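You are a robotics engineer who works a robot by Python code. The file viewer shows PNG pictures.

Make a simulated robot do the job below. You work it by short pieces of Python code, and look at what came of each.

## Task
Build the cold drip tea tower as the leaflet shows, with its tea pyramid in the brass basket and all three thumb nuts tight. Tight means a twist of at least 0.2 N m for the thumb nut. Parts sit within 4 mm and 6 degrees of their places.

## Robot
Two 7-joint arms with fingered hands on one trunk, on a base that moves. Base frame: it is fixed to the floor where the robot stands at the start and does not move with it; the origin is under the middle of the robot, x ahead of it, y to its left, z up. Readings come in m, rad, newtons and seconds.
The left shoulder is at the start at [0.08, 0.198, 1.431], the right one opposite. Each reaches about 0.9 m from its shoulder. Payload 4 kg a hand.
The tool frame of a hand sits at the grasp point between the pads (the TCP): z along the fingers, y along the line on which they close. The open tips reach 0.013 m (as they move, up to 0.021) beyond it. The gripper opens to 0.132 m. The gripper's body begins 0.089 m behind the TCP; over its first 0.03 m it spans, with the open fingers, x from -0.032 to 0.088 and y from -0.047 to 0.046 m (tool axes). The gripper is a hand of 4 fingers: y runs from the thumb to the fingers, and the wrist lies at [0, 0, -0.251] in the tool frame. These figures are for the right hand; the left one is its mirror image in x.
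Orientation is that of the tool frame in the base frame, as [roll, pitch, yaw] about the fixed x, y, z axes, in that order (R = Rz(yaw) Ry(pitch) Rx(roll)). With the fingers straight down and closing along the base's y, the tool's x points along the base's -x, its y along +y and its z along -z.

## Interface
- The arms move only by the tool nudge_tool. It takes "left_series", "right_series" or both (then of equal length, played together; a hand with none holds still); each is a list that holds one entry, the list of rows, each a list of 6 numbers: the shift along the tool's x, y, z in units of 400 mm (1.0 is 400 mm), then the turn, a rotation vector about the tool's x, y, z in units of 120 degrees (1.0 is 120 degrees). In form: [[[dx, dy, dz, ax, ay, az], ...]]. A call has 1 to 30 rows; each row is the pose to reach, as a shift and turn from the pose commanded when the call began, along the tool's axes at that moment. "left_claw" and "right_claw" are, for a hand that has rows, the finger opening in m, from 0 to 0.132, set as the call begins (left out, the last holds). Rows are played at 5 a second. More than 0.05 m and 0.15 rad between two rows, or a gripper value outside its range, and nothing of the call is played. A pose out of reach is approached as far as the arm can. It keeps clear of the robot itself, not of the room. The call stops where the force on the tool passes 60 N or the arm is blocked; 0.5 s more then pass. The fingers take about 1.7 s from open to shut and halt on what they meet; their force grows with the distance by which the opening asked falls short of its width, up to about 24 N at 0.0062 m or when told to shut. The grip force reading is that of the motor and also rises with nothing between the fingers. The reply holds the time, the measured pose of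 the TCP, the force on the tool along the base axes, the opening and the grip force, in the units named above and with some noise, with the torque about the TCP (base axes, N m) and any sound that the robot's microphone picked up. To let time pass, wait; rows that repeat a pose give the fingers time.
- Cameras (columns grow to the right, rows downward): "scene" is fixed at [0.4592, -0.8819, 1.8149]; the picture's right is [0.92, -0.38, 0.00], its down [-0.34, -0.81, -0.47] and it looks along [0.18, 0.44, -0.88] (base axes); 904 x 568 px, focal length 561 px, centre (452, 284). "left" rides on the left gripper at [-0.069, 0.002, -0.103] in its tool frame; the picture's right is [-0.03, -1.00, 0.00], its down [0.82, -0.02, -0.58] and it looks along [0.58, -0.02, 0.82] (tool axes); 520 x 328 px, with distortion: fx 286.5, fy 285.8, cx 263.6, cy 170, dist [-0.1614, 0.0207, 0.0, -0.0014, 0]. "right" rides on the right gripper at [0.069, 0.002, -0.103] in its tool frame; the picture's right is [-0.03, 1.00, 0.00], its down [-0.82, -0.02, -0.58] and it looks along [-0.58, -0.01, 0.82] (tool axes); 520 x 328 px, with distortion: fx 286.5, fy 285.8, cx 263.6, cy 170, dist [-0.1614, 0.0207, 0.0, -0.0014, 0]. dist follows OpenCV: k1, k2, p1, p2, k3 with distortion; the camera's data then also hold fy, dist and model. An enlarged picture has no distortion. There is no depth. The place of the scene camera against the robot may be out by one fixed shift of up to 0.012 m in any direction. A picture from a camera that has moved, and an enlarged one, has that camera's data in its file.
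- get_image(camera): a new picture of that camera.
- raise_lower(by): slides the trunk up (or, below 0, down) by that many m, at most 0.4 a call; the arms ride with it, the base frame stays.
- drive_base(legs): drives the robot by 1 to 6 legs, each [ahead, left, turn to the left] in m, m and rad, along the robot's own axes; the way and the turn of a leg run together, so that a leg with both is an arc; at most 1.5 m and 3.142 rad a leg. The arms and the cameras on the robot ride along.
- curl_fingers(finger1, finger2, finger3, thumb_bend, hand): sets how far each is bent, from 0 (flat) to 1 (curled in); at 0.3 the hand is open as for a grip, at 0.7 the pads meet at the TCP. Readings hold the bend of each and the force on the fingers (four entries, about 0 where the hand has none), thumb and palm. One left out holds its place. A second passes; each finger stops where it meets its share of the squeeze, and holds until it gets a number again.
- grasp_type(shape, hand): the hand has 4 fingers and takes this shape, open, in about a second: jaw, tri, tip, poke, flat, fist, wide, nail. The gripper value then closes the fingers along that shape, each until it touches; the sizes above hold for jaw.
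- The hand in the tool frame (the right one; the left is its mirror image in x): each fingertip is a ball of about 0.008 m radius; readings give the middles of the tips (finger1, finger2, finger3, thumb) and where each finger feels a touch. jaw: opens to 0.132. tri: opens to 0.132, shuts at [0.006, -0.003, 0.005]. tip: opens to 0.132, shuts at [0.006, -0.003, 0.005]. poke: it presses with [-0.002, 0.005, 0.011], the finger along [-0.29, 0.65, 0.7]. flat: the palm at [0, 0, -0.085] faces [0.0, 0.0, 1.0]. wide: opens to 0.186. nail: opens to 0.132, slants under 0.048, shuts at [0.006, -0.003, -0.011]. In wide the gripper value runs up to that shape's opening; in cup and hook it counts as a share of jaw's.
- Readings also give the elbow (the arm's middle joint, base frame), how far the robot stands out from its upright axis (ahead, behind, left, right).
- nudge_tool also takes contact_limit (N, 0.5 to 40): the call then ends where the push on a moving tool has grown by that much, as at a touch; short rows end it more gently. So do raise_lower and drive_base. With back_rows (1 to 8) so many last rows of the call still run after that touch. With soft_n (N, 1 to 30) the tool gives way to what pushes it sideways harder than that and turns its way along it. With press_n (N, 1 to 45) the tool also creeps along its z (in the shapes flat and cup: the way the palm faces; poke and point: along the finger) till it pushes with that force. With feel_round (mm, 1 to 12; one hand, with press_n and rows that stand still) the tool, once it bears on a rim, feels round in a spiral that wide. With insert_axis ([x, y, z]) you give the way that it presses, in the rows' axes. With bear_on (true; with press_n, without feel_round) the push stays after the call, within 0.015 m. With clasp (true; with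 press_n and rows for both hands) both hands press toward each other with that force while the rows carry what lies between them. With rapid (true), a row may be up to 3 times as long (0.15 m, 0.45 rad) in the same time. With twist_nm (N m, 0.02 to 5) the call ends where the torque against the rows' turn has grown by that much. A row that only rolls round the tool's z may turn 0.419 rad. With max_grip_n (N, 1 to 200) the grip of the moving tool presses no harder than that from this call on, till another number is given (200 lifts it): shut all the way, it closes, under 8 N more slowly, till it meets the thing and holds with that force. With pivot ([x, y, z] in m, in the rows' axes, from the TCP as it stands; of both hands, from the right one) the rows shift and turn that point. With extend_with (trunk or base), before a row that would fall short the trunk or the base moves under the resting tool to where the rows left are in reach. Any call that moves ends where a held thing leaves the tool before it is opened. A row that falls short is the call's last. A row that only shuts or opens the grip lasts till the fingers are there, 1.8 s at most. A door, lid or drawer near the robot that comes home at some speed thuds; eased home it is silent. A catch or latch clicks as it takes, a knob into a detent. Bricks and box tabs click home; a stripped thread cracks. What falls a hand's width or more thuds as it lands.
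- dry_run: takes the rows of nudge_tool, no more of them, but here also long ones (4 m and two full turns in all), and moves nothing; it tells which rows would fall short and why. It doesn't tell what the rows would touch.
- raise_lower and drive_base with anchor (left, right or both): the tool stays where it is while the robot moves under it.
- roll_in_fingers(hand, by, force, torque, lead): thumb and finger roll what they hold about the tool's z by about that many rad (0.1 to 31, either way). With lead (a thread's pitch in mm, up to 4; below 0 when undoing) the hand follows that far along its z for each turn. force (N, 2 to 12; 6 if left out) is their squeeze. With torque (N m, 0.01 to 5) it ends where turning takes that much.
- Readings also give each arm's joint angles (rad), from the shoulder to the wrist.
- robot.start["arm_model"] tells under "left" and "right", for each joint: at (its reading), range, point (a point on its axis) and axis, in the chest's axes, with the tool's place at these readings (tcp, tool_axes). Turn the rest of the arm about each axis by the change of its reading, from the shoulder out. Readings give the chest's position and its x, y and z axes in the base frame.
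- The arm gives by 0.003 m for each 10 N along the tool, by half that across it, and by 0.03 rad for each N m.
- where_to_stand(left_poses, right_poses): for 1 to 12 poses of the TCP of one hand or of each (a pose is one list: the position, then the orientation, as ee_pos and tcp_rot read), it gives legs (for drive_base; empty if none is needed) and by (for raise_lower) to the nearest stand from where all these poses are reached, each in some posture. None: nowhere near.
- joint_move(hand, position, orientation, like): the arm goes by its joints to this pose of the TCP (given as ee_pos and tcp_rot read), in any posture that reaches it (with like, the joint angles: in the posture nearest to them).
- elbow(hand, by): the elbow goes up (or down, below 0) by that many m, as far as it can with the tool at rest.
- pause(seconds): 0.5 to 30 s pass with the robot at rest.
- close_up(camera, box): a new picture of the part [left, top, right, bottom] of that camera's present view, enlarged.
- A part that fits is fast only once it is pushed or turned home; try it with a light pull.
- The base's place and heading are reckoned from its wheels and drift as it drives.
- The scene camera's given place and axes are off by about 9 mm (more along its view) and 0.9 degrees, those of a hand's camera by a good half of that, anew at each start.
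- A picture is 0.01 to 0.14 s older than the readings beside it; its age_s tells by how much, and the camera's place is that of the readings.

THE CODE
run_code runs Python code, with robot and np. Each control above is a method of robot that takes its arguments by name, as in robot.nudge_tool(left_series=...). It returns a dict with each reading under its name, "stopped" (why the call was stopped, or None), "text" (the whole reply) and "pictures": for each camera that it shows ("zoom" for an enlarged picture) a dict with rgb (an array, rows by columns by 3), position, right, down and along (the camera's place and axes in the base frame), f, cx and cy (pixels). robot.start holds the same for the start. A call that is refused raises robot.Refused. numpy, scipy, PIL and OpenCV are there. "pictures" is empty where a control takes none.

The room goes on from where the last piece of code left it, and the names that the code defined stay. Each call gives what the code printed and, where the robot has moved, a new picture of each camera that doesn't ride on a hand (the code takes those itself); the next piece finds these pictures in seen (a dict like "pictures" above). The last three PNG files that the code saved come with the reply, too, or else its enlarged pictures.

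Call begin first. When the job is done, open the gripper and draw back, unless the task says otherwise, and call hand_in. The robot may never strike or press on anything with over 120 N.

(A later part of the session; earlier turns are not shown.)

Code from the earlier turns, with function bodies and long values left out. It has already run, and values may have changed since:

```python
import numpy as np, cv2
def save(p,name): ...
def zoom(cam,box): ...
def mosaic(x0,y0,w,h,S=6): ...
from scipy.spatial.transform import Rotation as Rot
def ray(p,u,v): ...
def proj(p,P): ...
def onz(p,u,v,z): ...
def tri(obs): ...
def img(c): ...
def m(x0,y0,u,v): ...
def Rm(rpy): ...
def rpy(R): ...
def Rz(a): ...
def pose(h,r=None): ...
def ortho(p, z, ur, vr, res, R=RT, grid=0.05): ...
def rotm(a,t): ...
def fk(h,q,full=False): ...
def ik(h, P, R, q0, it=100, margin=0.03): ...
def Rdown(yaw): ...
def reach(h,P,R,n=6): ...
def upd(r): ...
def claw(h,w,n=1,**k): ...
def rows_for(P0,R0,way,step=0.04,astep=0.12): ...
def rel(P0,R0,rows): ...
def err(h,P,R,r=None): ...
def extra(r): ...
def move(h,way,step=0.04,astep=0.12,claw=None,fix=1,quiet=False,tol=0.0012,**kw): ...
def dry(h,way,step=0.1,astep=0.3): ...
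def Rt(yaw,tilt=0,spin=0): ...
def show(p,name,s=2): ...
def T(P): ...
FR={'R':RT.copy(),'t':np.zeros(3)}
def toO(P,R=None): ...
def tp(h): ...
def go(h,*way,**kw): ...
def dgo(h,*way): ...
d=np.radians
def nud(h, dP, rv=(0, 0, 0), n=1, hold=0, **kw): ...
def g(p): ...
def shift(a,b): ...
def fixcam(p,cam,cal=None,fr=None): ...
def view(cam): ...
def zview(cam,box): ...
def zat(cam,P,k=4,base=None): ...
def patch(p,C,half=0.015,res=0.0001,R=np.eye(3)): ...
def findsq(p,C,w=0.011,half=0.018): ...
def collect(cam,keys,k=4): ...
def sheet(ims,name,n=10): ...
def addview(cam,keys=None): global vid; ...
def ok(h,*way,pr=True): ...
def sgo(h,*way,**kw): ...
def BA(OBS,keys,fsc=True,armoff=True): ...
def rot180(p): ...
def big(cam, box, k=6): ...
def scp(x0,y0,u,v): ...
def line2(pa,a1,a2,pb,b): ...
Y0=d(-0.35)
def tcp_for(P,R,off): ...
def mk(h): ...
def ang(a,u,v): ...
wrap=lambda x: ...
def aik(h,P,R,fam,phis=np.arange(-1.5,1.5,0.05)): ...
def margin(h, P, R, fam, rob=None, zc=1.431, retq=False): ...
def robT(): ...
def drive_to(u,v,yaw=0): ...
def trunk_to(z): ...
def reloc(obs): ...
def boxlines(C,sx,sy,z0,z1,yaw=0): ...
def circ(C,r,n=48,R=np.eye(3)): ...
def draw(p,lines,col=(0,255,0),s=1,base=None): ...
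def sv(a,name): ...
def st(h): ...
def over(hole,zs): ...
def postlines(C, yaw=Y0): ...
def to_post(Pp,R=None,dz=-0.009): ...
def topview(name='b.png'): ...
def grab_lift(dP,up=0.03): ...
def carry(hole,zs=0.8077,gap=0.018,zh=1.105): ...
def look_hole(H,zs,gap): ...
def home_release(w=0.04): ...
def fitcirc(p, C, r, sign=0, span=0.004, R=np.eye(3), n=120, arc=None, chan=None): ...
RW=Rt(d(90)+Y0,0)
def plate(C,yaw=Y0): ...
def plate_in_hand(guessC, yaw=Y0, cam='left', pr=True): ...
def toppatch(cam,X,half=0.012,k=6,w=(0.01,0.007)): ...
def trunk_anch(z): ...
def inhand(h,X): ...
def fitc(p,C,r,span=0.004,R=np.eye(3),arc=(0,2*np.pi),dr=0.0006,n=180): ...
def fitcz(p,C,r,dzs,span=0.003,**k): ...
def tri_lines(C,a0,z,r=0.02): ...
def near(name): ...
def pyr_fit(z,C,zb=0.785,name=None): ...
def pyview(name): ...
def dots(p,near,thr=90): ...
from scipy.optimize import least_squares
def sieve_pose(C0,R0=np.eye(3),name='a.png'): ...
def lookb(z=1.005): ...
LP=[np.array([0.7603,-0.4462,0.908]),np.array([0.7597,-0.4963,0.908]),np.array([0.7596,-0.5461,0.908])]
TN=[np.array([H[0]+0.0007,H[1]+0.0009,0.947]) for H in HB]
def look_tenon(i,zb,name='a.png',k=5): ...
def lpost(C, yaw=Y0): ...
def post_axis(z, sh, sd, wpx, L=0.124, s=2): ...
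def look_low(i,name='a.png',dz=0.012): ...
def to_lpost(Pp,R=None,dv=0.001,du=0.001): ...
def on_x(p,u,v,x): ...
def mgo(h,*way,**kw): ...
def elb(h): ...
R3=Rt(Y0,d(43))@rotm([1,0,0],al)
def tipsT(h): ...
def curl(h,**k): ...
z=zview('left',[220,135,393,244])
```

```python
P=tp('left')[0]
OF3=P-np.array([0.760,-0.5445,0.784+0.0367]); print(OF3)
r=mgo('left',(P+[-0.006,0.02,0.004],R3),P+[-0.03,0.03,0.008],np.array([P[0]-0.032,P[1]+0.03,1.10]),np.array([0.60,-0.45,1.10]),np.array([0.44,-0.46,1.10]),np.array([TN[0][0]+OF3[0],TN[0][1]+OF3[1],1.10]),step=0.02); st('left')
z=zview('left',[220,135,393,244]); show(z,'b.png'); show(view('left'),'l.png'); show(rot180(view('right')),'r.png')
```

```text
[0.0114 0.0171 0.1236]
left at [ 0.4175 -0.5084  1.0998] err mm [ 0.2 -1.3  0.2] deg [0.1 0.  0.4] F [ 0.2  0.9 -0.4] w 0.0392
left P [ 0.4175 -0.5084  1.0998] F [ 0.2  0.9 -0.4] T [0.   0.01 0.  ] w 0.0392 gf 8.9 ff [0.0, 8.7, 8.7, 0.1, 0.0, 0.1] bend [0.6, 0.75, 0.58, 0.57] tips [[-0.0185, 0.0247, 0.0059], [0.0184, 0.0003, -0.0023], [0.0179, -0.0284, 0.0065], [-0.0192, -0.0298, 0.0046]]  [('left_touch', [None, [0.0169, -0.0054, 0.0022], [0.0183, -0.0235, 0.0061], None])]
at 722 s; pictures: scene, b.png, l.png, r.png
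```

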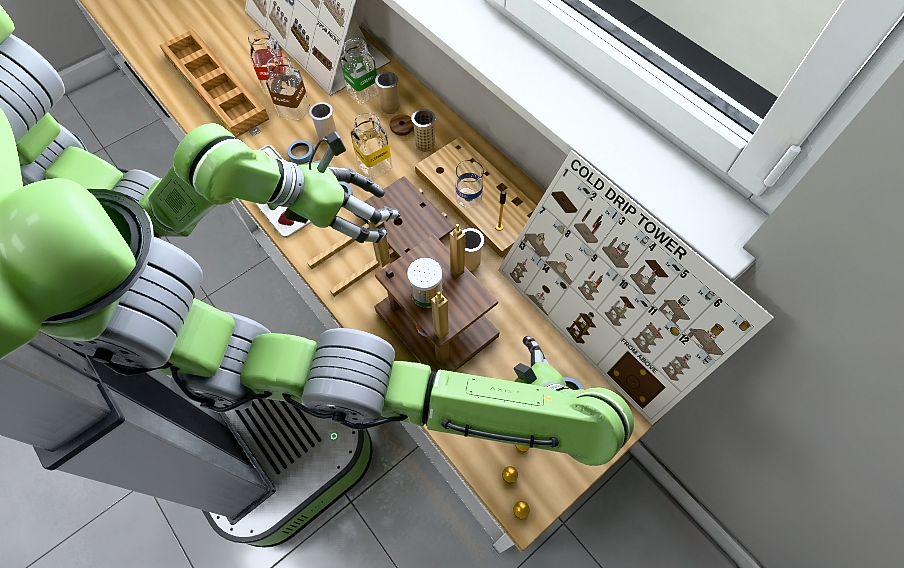

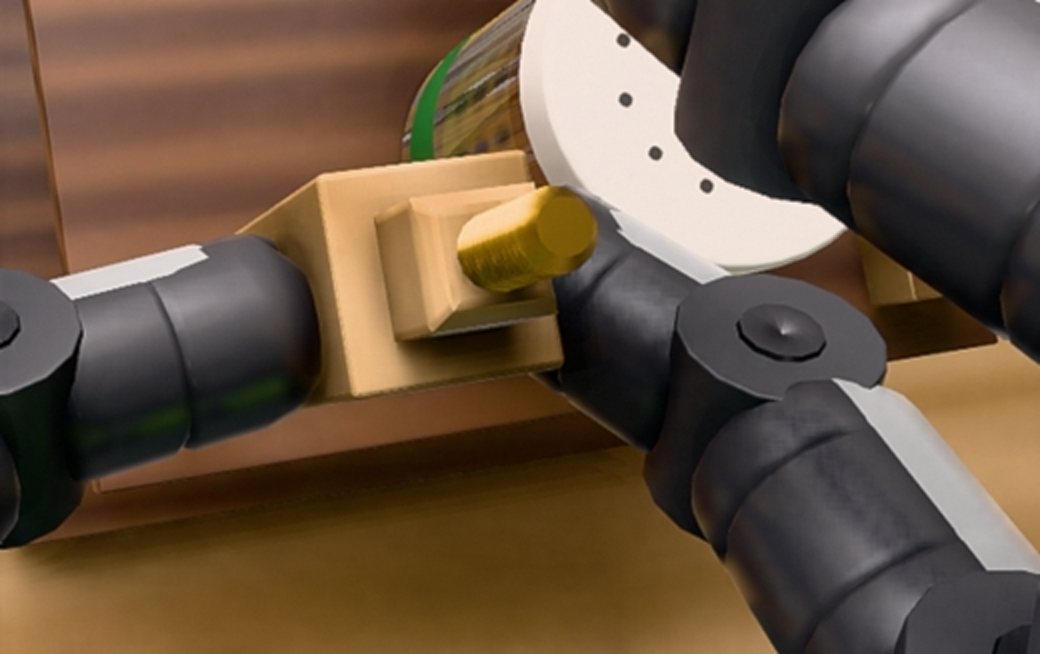

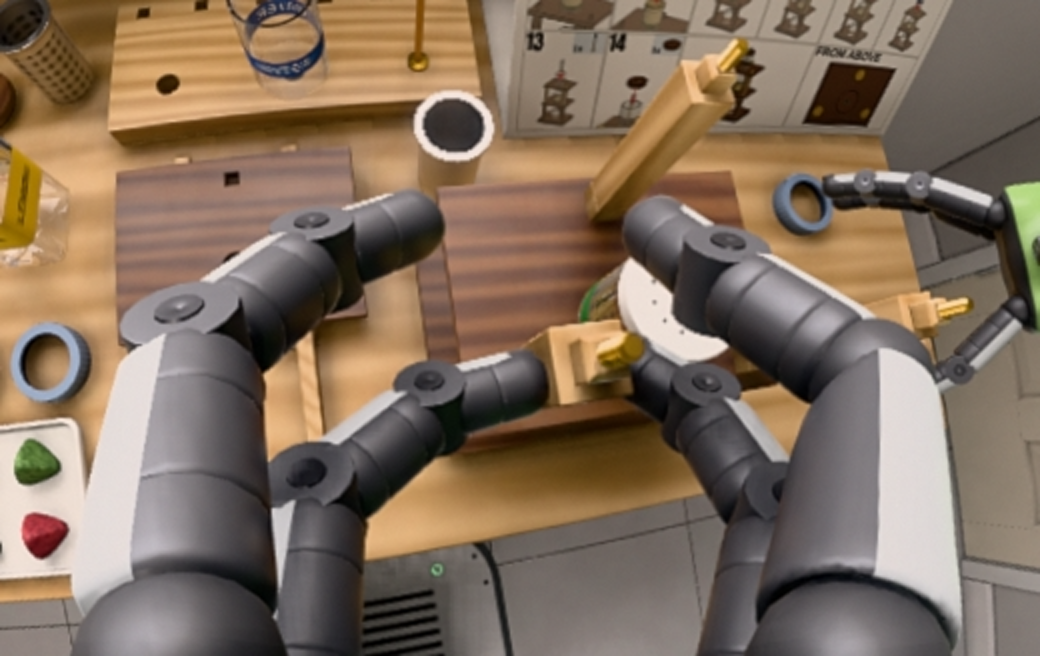

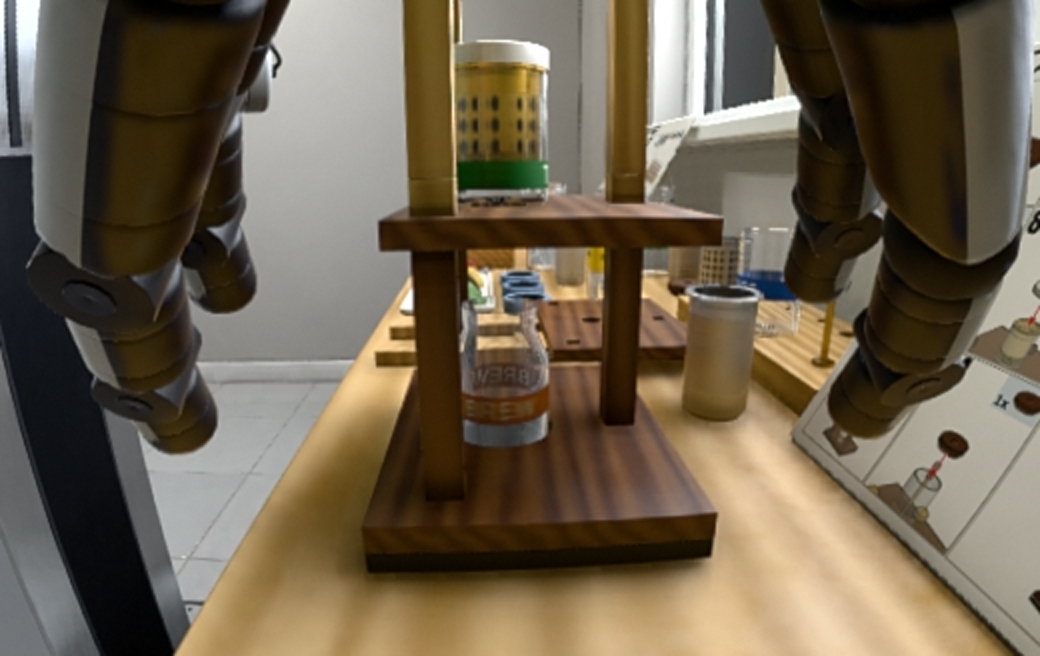

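```python
trunk_anch(1.38); print(elb('right'),elb('left'))
for P,y,t in [((0.34,-0.80,0.95),70,32),((0.33,-0.80,0.95),60,35),((0.30,-0.76,0.96),50,35)]:
    print(P,y,t,margin('right',P,Rt(d(y),d(t)),1,zc=1.38),ok('right',(np.array(P),Rt(d(y),d(t))),pr=False))
r=mgo('right',(np.array([0.32,-0.80,0.95]),Rt(d(65),d(35))),step=0.02); print(elb('right'))
z=look_tenon(0,tp('left')[0][2]-0.1236); z2=zview('left',[220,135,393,244]); show(z2,'b.png')
```

```text
trunk None right hand out of reach, approached as far as the arm can: row 1 1.3123 [ 0.4164 -0.5089  1.0995] [ 0.4333 -0.7905  0.9194]
[ 0.227 -0.715  1.161] [ 0.128 -0.23   1.091]
(0.34, -0.8, 0.95) 70 32 0.18881355058595384 False
(0.33, -0.8, 0.95) 60 35 0.23643286601563362 True
(0.3, -0.76, 0.96) 50 35 0.1571984746182773 False
dry: right hand would fall short: row 3 (row 3: joint 3, 6 at its end (1 is at the shoulder); short by 0.028 m and 0.087 rad; the last pose is in reach with the trunk moved by 0.05 m; with extend_with the robot looks for a place from which the rows are in reach) | right fingertips at the last pose, as now bent (base frame): [[0.464, -0.666, 0.935], [0.468, -0.637, 0.956], [0.615, -0.657, 0.956], [0.611, -0.687, 0.935]]
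Traceback (most recent call last):
  File "code138", line 4, in <module>
    r=mgo('right',(np.array([0.32,-0.80,0.95]),Rt(d(65),d(35))),step=0.02); print(elb('right'))
  File "code130", line 3, in mgo
    assert r is not None,'not in reach'
           ^^^^^^^^^^^^^
AssertionError: not in reach
at 725 s; pictures: scene
```

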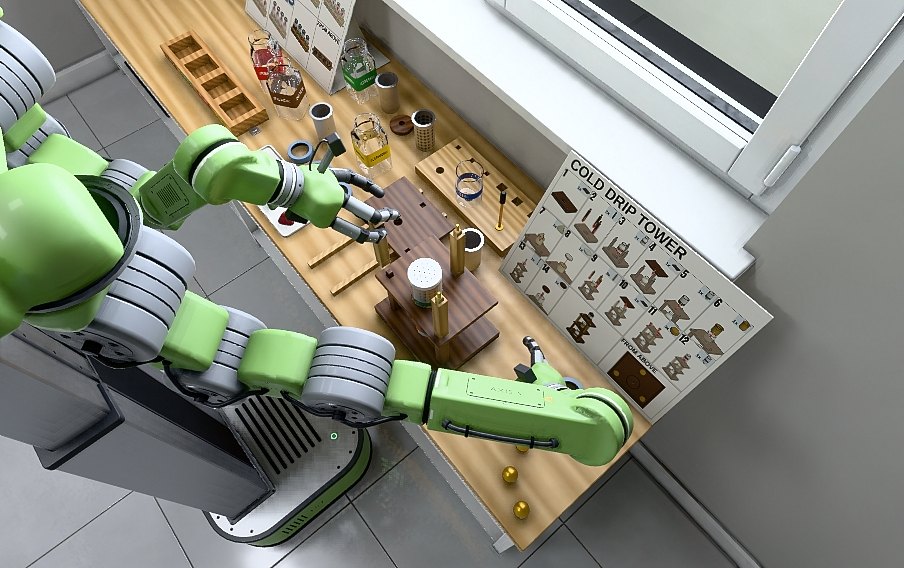

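```python
r=mgo('right',(np.array([0.33,-0.80,0.95]),Rt(d(60),d(35))),step=0.02); print(elb('right'))
trunk_anch(1.37)
show(rot180(view('right')),'r.png')
z=look_tenon(0,tp('left')[0][2]-0.1236); z2=zview('left',[220,135,393,244]); show(z2,'b.png')
```

```text
! None right hand out of reach, approached as far as the arm can: row 6 (row 6: joint 3, 6 at its end (1 is at the shoulder); short by 0.006 m and 0.017 rad)
right at [ 0.3338 -0.7995  0.9483] err mm [-3.8 -0.5  1.7] deg [-0.2  0.1 -0.6] F [ 0.2 -0.8  0.5] w 0.1309
[ 0.132 -0.647  1.137]
trunk None right hand out of reach, approached as far as the arm can: row 1 1.3216 [ 0.417  -0.5089  1.0982] [ 0.3338 -0.799   0.9456]
at 729 s; pictures: scene, r.png, a.png, b.png
```

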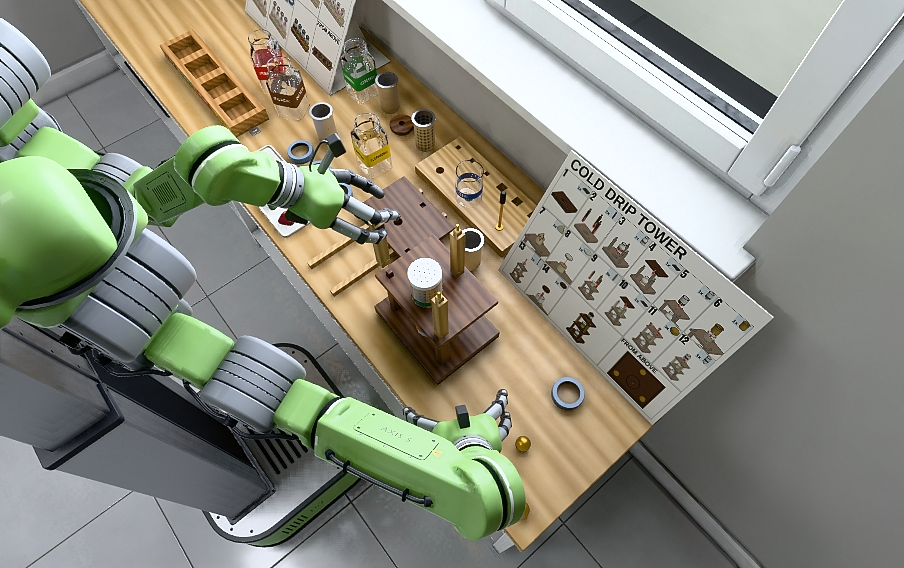

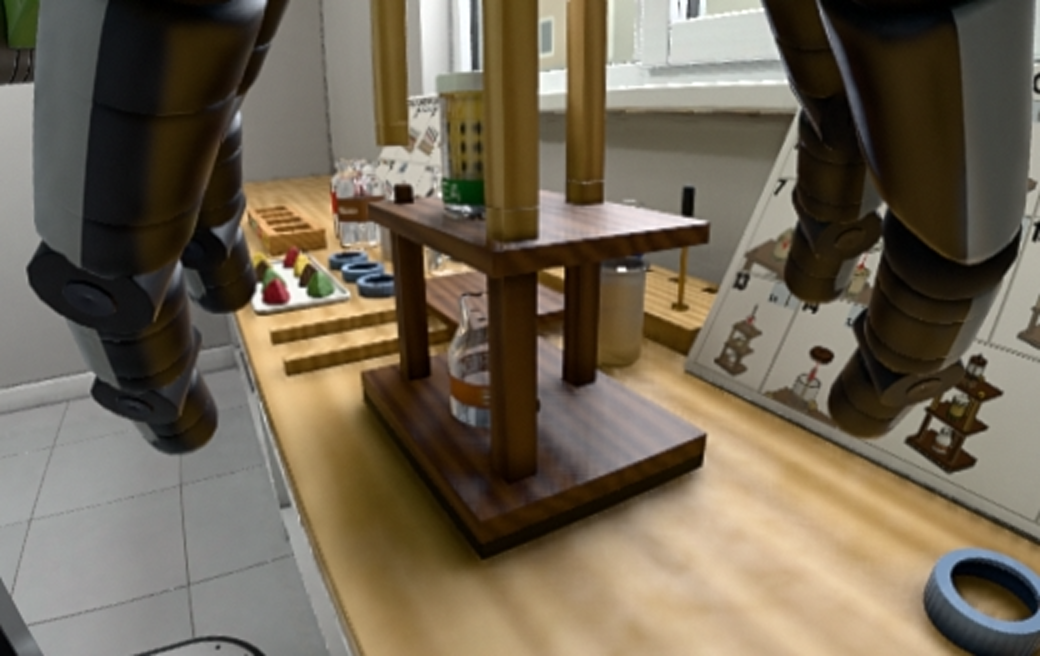

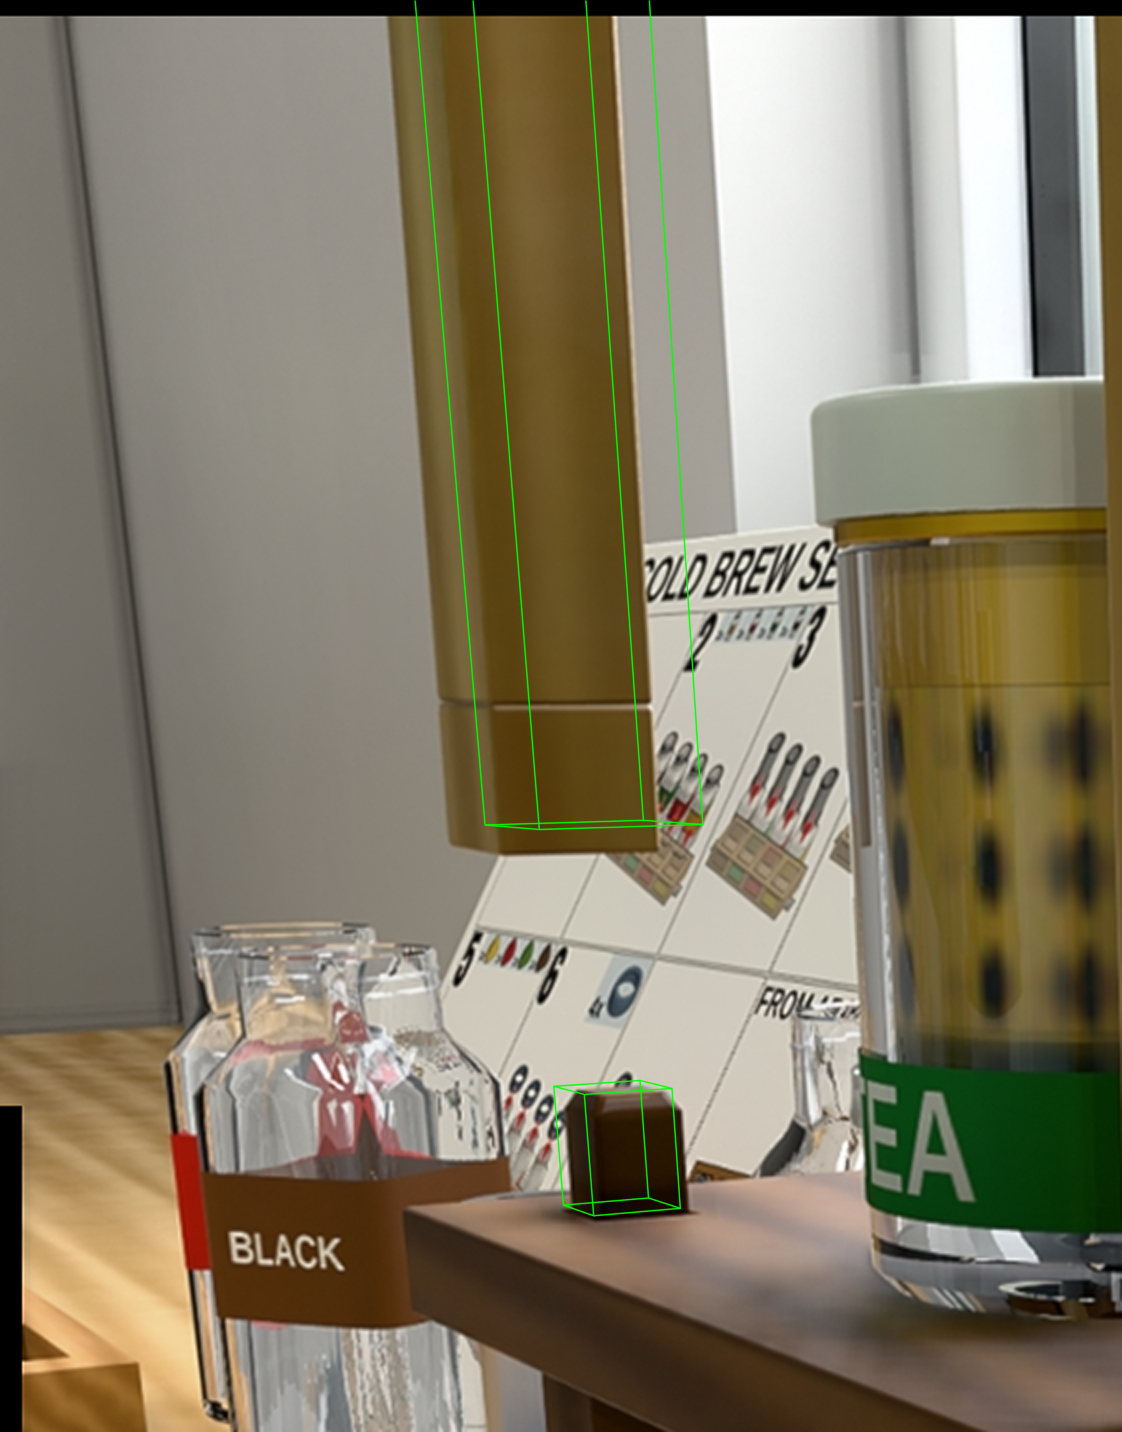

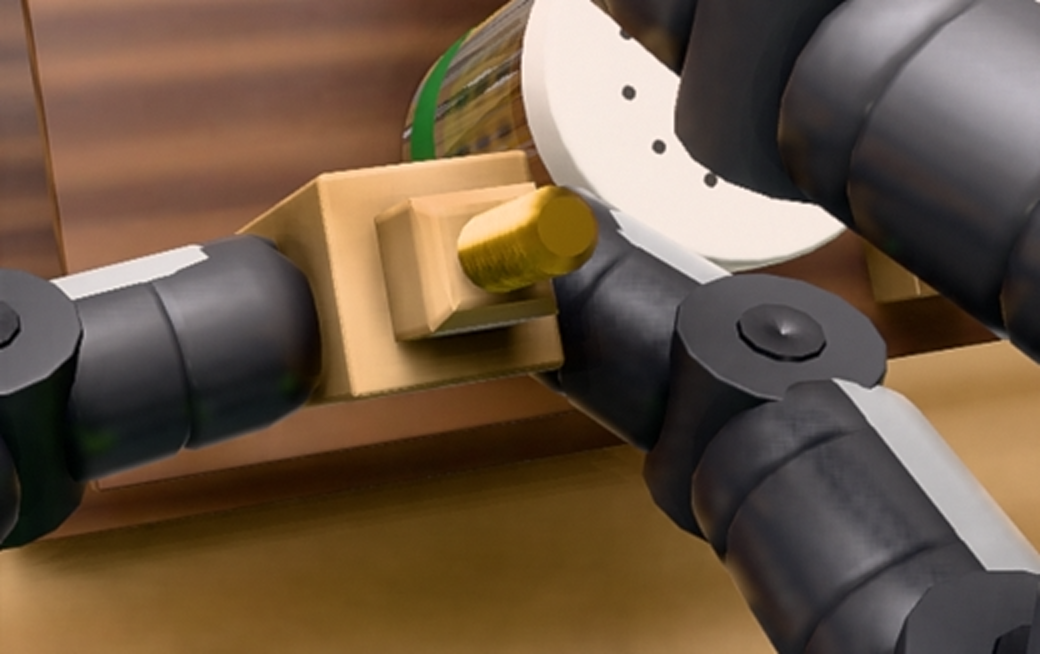

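```python
def h2(uv): return (np.array(uv,float)+0.5)/2-0.5
def fit_post(ob,C0):
    def res(x):
        R=Rot.from_rotvec(x[3:]).as_matrix()@Rz(Y0)
        return np.concatenate([proj(p,C0+x[:3]+R@np.array(o))-uv for p,o,uv in ob])
    s=least_squares(res,np.zeros(6),x_scale=0.001); print('foot',C0+s.x[:3],'rot deg',np.degrees(s.x[3:]).round(2),'res',np.abs(s.fun).max().round(1)); return C0+s.x[:3],s.x[3:]
a=0.009
obL=[(z2,(a,a,0.124),h2((318,173))),(z2,(a,-a,0.124),h2((526,150))),(z2,(-a,-a,0.124),h2((565,368))),(z2,(-a,a,0.124),h2((353,398))),(z2,(0,0,0.1485),h2((566,226)))]
obR=[(z,(-a,a,0),h2((449-7,846-2))),(z,(-a,-a,0),h2((498-7,854-2))),(z,(a,-a,0),h2((658-7,851-2)))]
C0=np.array([TN[0][0],TN[0][1],0.973])
fit_post(obL,C0); Cf,rv=fit_post(obL+obR,C0); print(TN[0])
u,v=proj(view('scene'),TN[0]+[0,0,0.015])
sc=big('scene',[u-22,v-22,u+22,v+22],6); sv(draw(sc,boxlines(TN[0],0.011,0.011,0.934,0.934,Y0)+boxlines(Cf,0.018,0.018,Cf[2],Cf[2],Y0),s=3),'c.png')
```

```text
foot [ 0.403  -0.5211  0.9733] rot deg [ 1.67  0.44 -0.25] res 0.5
foot [ 0.4028 -0.5212  0.9723] rot deg [ 1.78  0.59 -0.42] res 1.5
[ 0.4062 -0.5269  0.947 ]
at 729 s; pictures: c.png
```

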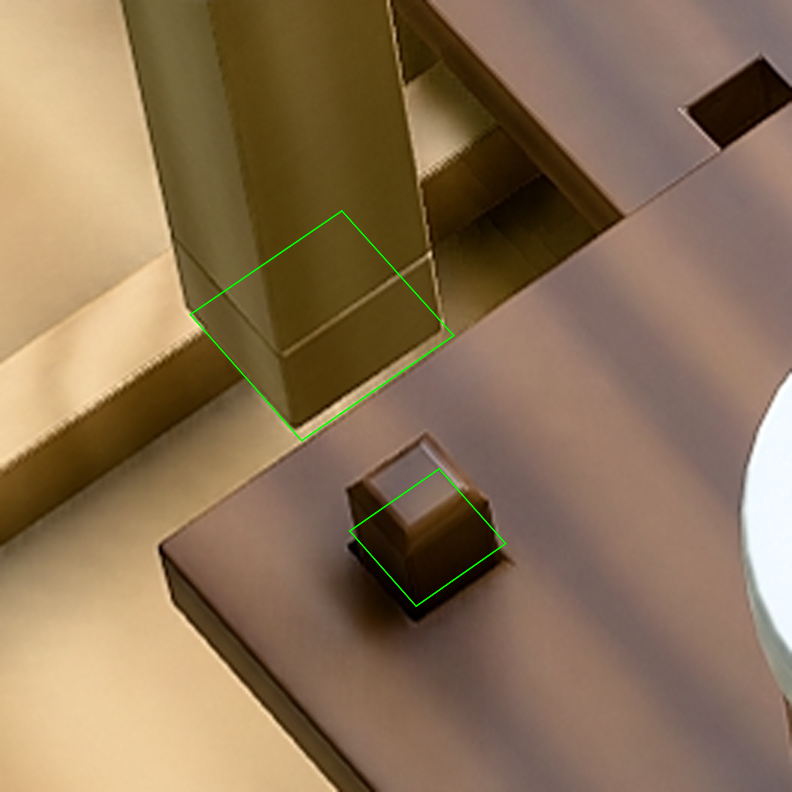

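```python
cr=onz(z2,*h2((94,488)),0.934); Tn=cr+Rz(Y0)@[0.020,-0.018,0.013]; print('tenon by left cam',Tn)
P,R=tp('left'); Rc=Rot.from_rotvec(-rv).as_matrix()
tgt=np.array([0.4062,-0.5283,0.953]); Pn=tgt+Rc@(P-Cf)
nud('left',(Pn-P)*[1,1,0.3],-rv,n=4,hold=1,contact_limit=4); nud('left',(Pn-P)*[0,0,0.7],n=7,hold=2,contact_limit=3); st('left')
Cf2=tp('left')[0]+tp('left')[1]@R.T@(Cf-P); print(Cf2)
z=look_tenon(0,Cf2[2]); z2=zview('left',[220,135,393,244]); show(z2,'b.png')
sc=big('scene',[u-22,v-22,u+22,v+22],6); sv(draw(sc,boxlines(TN[0],0.011,0.011,0.934,0.934,Y0)+boxlines(TN[0],0.018,0.018,Cf2[2],Cf2[2],Y0),s=3),'c.png')
```

```text
tenon by left cam [ 0.4059 -0.5288  0.947 ]
left P [ 0.4177 -0.5139  1.0779] F [ 0.4 -1.  -0.6] T [ 0.02 -0.02 -0.01] w 0.0392 gf 8.7 ff [0.0, 8.6, 8.7, 0.0, 0.0, 0.0] bend [0.6, 0.75, 0.58, 0.57] tips [[-0.0185, 0.0247, 0.0059], [0.0184, 0.0003, -0.0023], [0.0179, -0.0284, 0.0065], [-0.0192, -0.0298, 0.0046]]  [('left_touch', [None, [0.0171, -0.0045, 0.0021], [0.0182, -0.0241, 0.0056], None])]
[ 0.4041 -0.5298  0.9524]
at 733 s; pictures: scene, a.png, b.png, c.png
```

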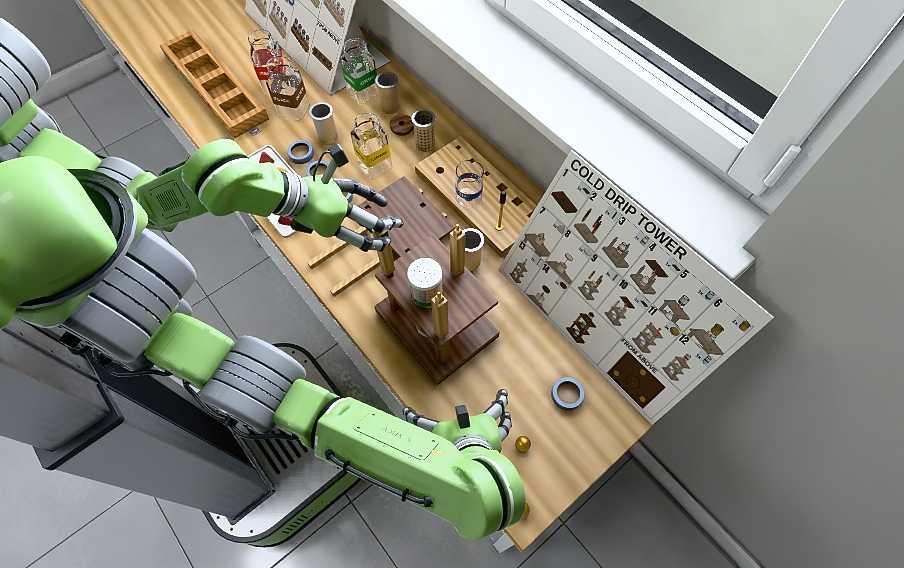

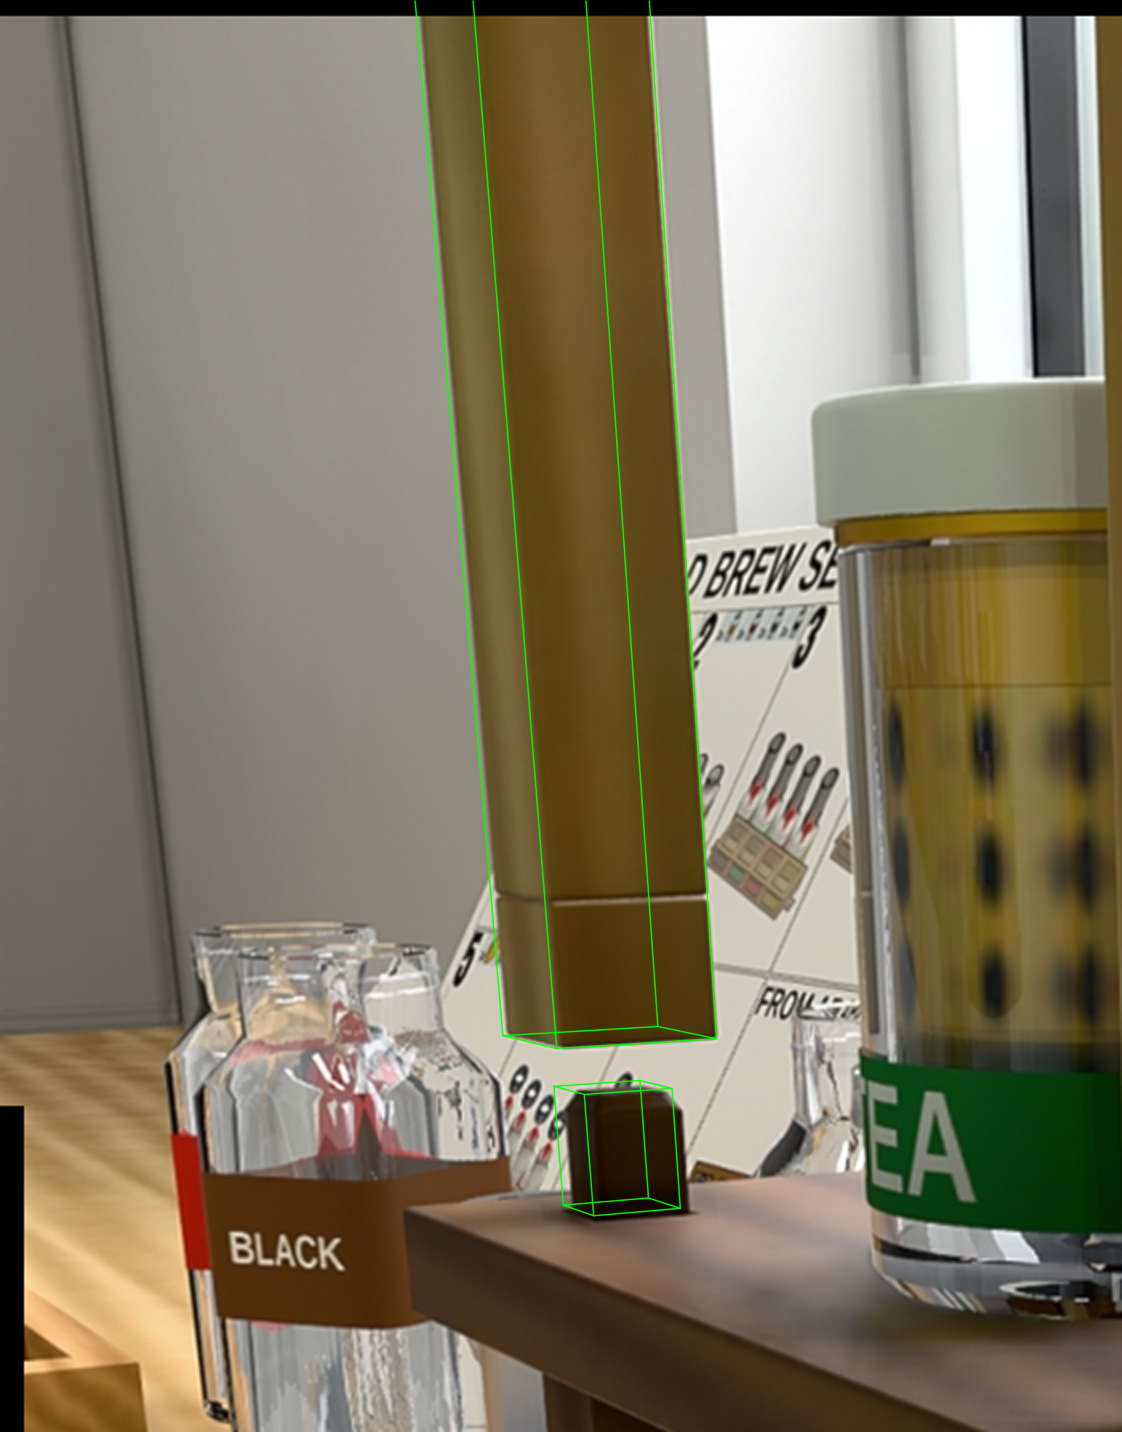

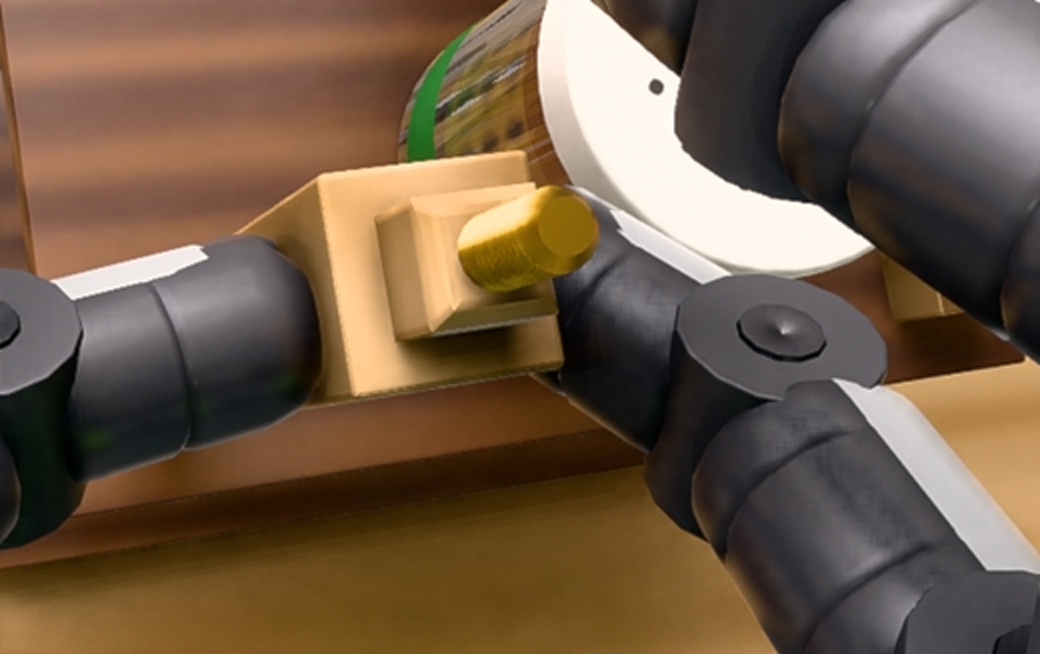

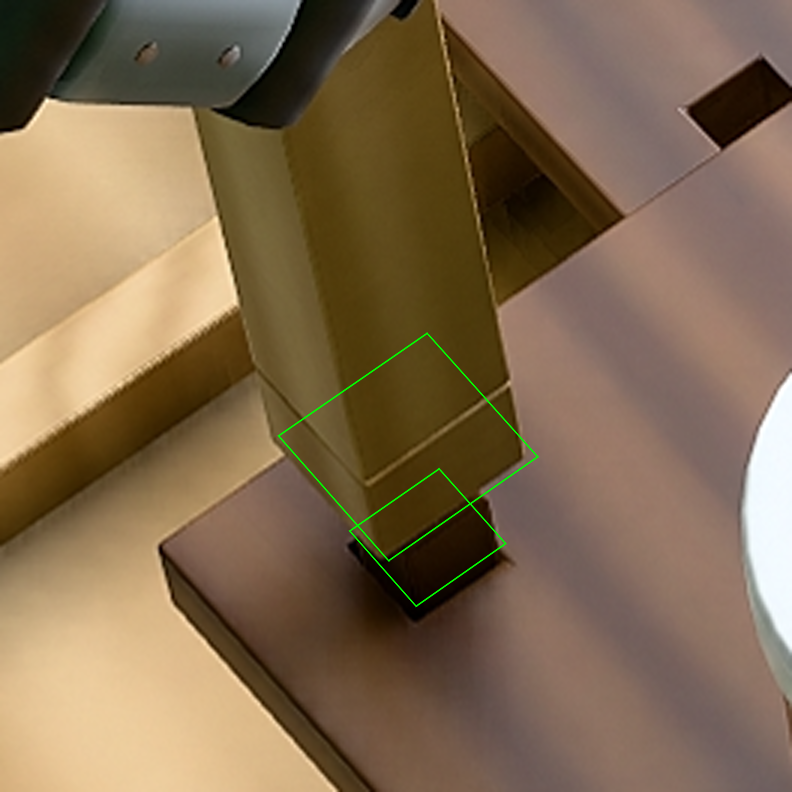

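```python
nud('left',[0.0003,-0.0016,-0.002],n=2,hold=1,contact_limit=3)
sc=big('scene',[u-22,v-22,u+22,v+22],6); sv(draw(sc,boxlines(TN[0],0.011,0.011,0.934,0.934,Y0)+boxlines(TN[0],0.018,0.018,Cf2[2]-0.002,Cf2[2]-0.002,Y0),s=3),'c.png')
r=nud('left',[0,0,-0.020],n=20,hold=1,contact_limit=3); st('left')
look_low(0); z2=zview('left',[220,135,393,244]); show(z2,'b.png')
```

```text
! stopped in row 21 (left hand): the force on the tool changed by as much as was asked; the commanded pose now lies on the row's line, as far along as the tool got stopped in row 21 (left hand): the force on the tool changed by as much as was asked; the commanded pose now lies on the row's line, as far along as the tool got
left P [ 0.4189 -0.5151  1.0591] F [-0.1  0.1 -0.2] T [-0.03 -0.01 -0.04] w 0.0392 gf 8.2 ff [0.0, 8.5, 8.5, 0.0, 0.0, 0.0] bend [0.6, 0.76, 0.57, 0.57] tips [[-0.0185, 0.0247, 0.0059], [0.0179, -0.0008, -0.0028], [0.0175, -0.0284, 0.0065], [-0.0192, -0.0298, 0.0046]] stopped in row 21 (left hand): the force on the tool changed by as much as was asked; the commanded pose now lies on the row's line, as far along as the tool got [('left_touch', [None, [0.017, -0.0055, 0.0018], [0.0181, -0.0231, 0.005], None])]
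at 738 s; pictures: scene, c.png, a.png, b.png
```

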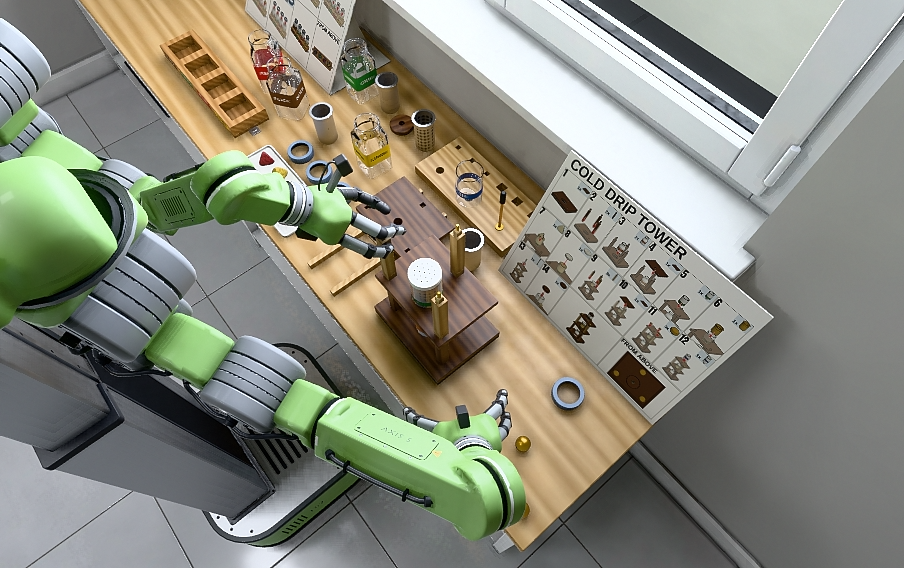

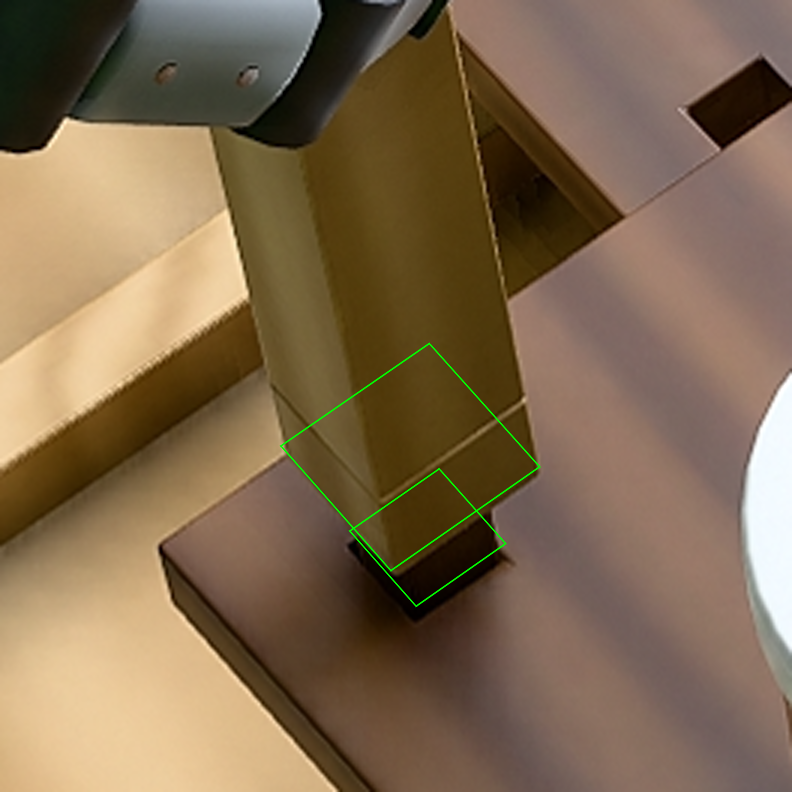

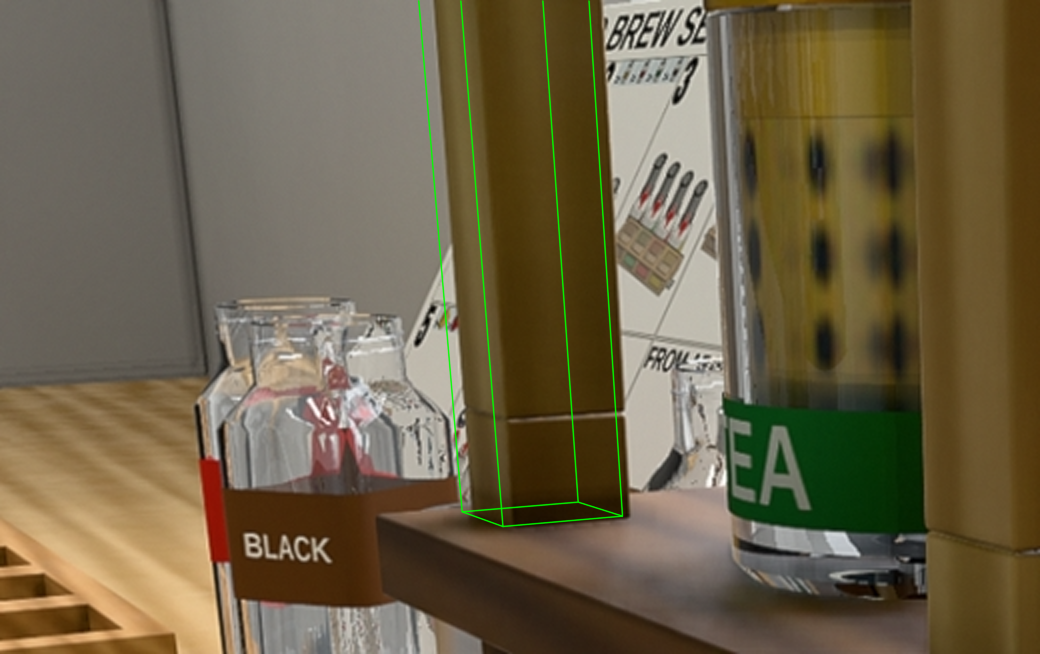

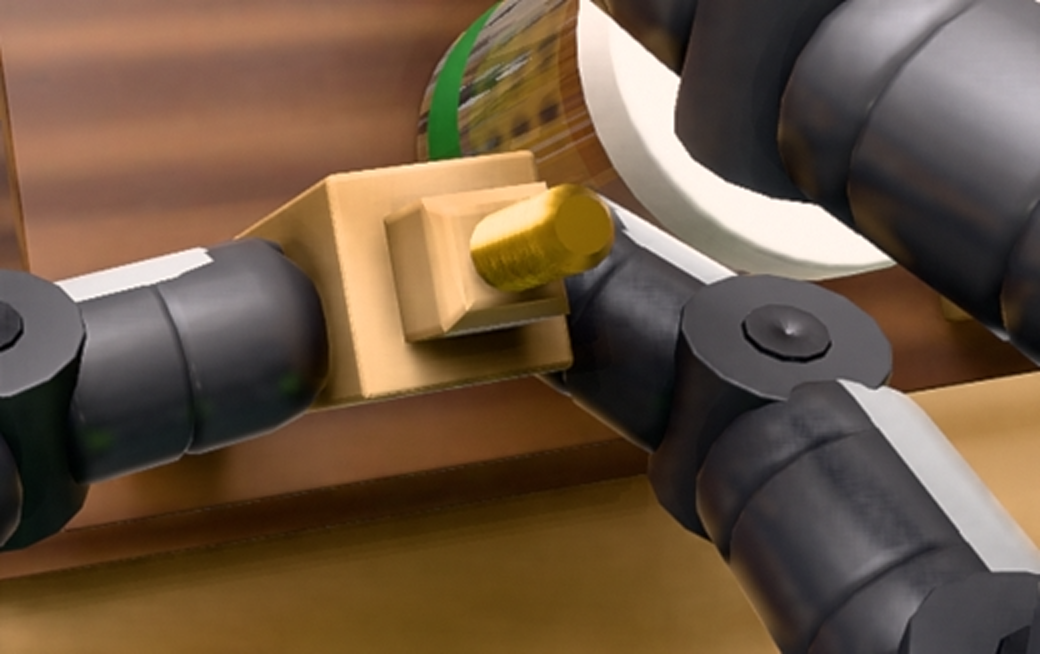

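```python
curl('left',finger3=0.51,finger2=0.66)
r=nud('left',[0,0,0.062],n=6,hold=1,contact_limit=4); st('left')
FC=np.array([0.548,-0.371,0.8077])
for rob in [robT(),(0.012,-0.42,0),(0.012,-0.48,0),(-0.03,-0.42,0),(-0.03,-0.48,0)]:
    print(np.round(rob[:2],3),[[round(float(margin('left',P,RW,1,rob,zc)),2) for P in (FC,FC+[0,0,0.1],FC+[0,0,0.2])] for zc in (1.27,1.32,1.38)],[round(float(margin('left',P,RW,1,rob,1.43)),2) for P in ([0.548,-0.371,1.12],[0.452,-0.6,1.12],[0.452,-0.6,1.07],[0.452,-0.6,1.14])])
show(rot180(view('right')),'r.png'); show(view('left'),'l.png')
```

```text
{'finger3': 0.51, 'finger2': 0.66} bend [0.6, 0.65, 0.5, 0.57] ff [0.0, 0.0, 0.0, 0.0, 0.0, 0.0] F [ 1.1 -0.6  0.2] touch None 
left P [ 0.4187 -0.5153  1.1191] F [ 0.4 -0.5 -0.4] T [ 0.02 -0.01 -0.02] w 0.0392 gf 0.0 ff [0.0, 0.0, 0.0, 0.1, 0.1, 0.1] bend [0.6, 0.66, 0.51, 0.57] tips [[-0.0185, 0.0247, 0.0059], [0.018, 0.0152, 0.005], [0.0182, -0.0405, 0.006], [-0.0192, -0.0298, 0.0046]]  []
[ 0.011 -0.358] [[0.56, 0.47, 0.21], [0.46, 0.56, 0.33], [0.31, 0.56, 0.47]] [0.32, 0.37, 0.5, 0.37]
[ 0.012 -0.42 ] [[0.56, 0.37, 0.12], [0.51, 0.55, 0.26], [0.34, 0.56, 0.4]] [0.26, 0.37, 0.47, 0.26]
[ 0.012 -0.48 ] [[0.56, 0.36, 0.05], [0.51, 0.47, 0.18], [0.34, 0.56, 0.37]] [0.17, 0.26, 0.37, 0.18]
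[-0.03 -0.42] [[0.56, 0.47, 0.24], [0.42, 0.56, 0.37], [0.27, 0.51, 0.47]] [0.37, 0.37, 0.47, 0.34]
[-0.03 -0.48] [[0.56, 0.47, 0.22], [0.46, 0.56, 0.35], [0.31, 0.56, 0.47]] [0.34, 0.35, 0.47, 0.26]
at 742 s; pictures: scene, r.png, l.png
```

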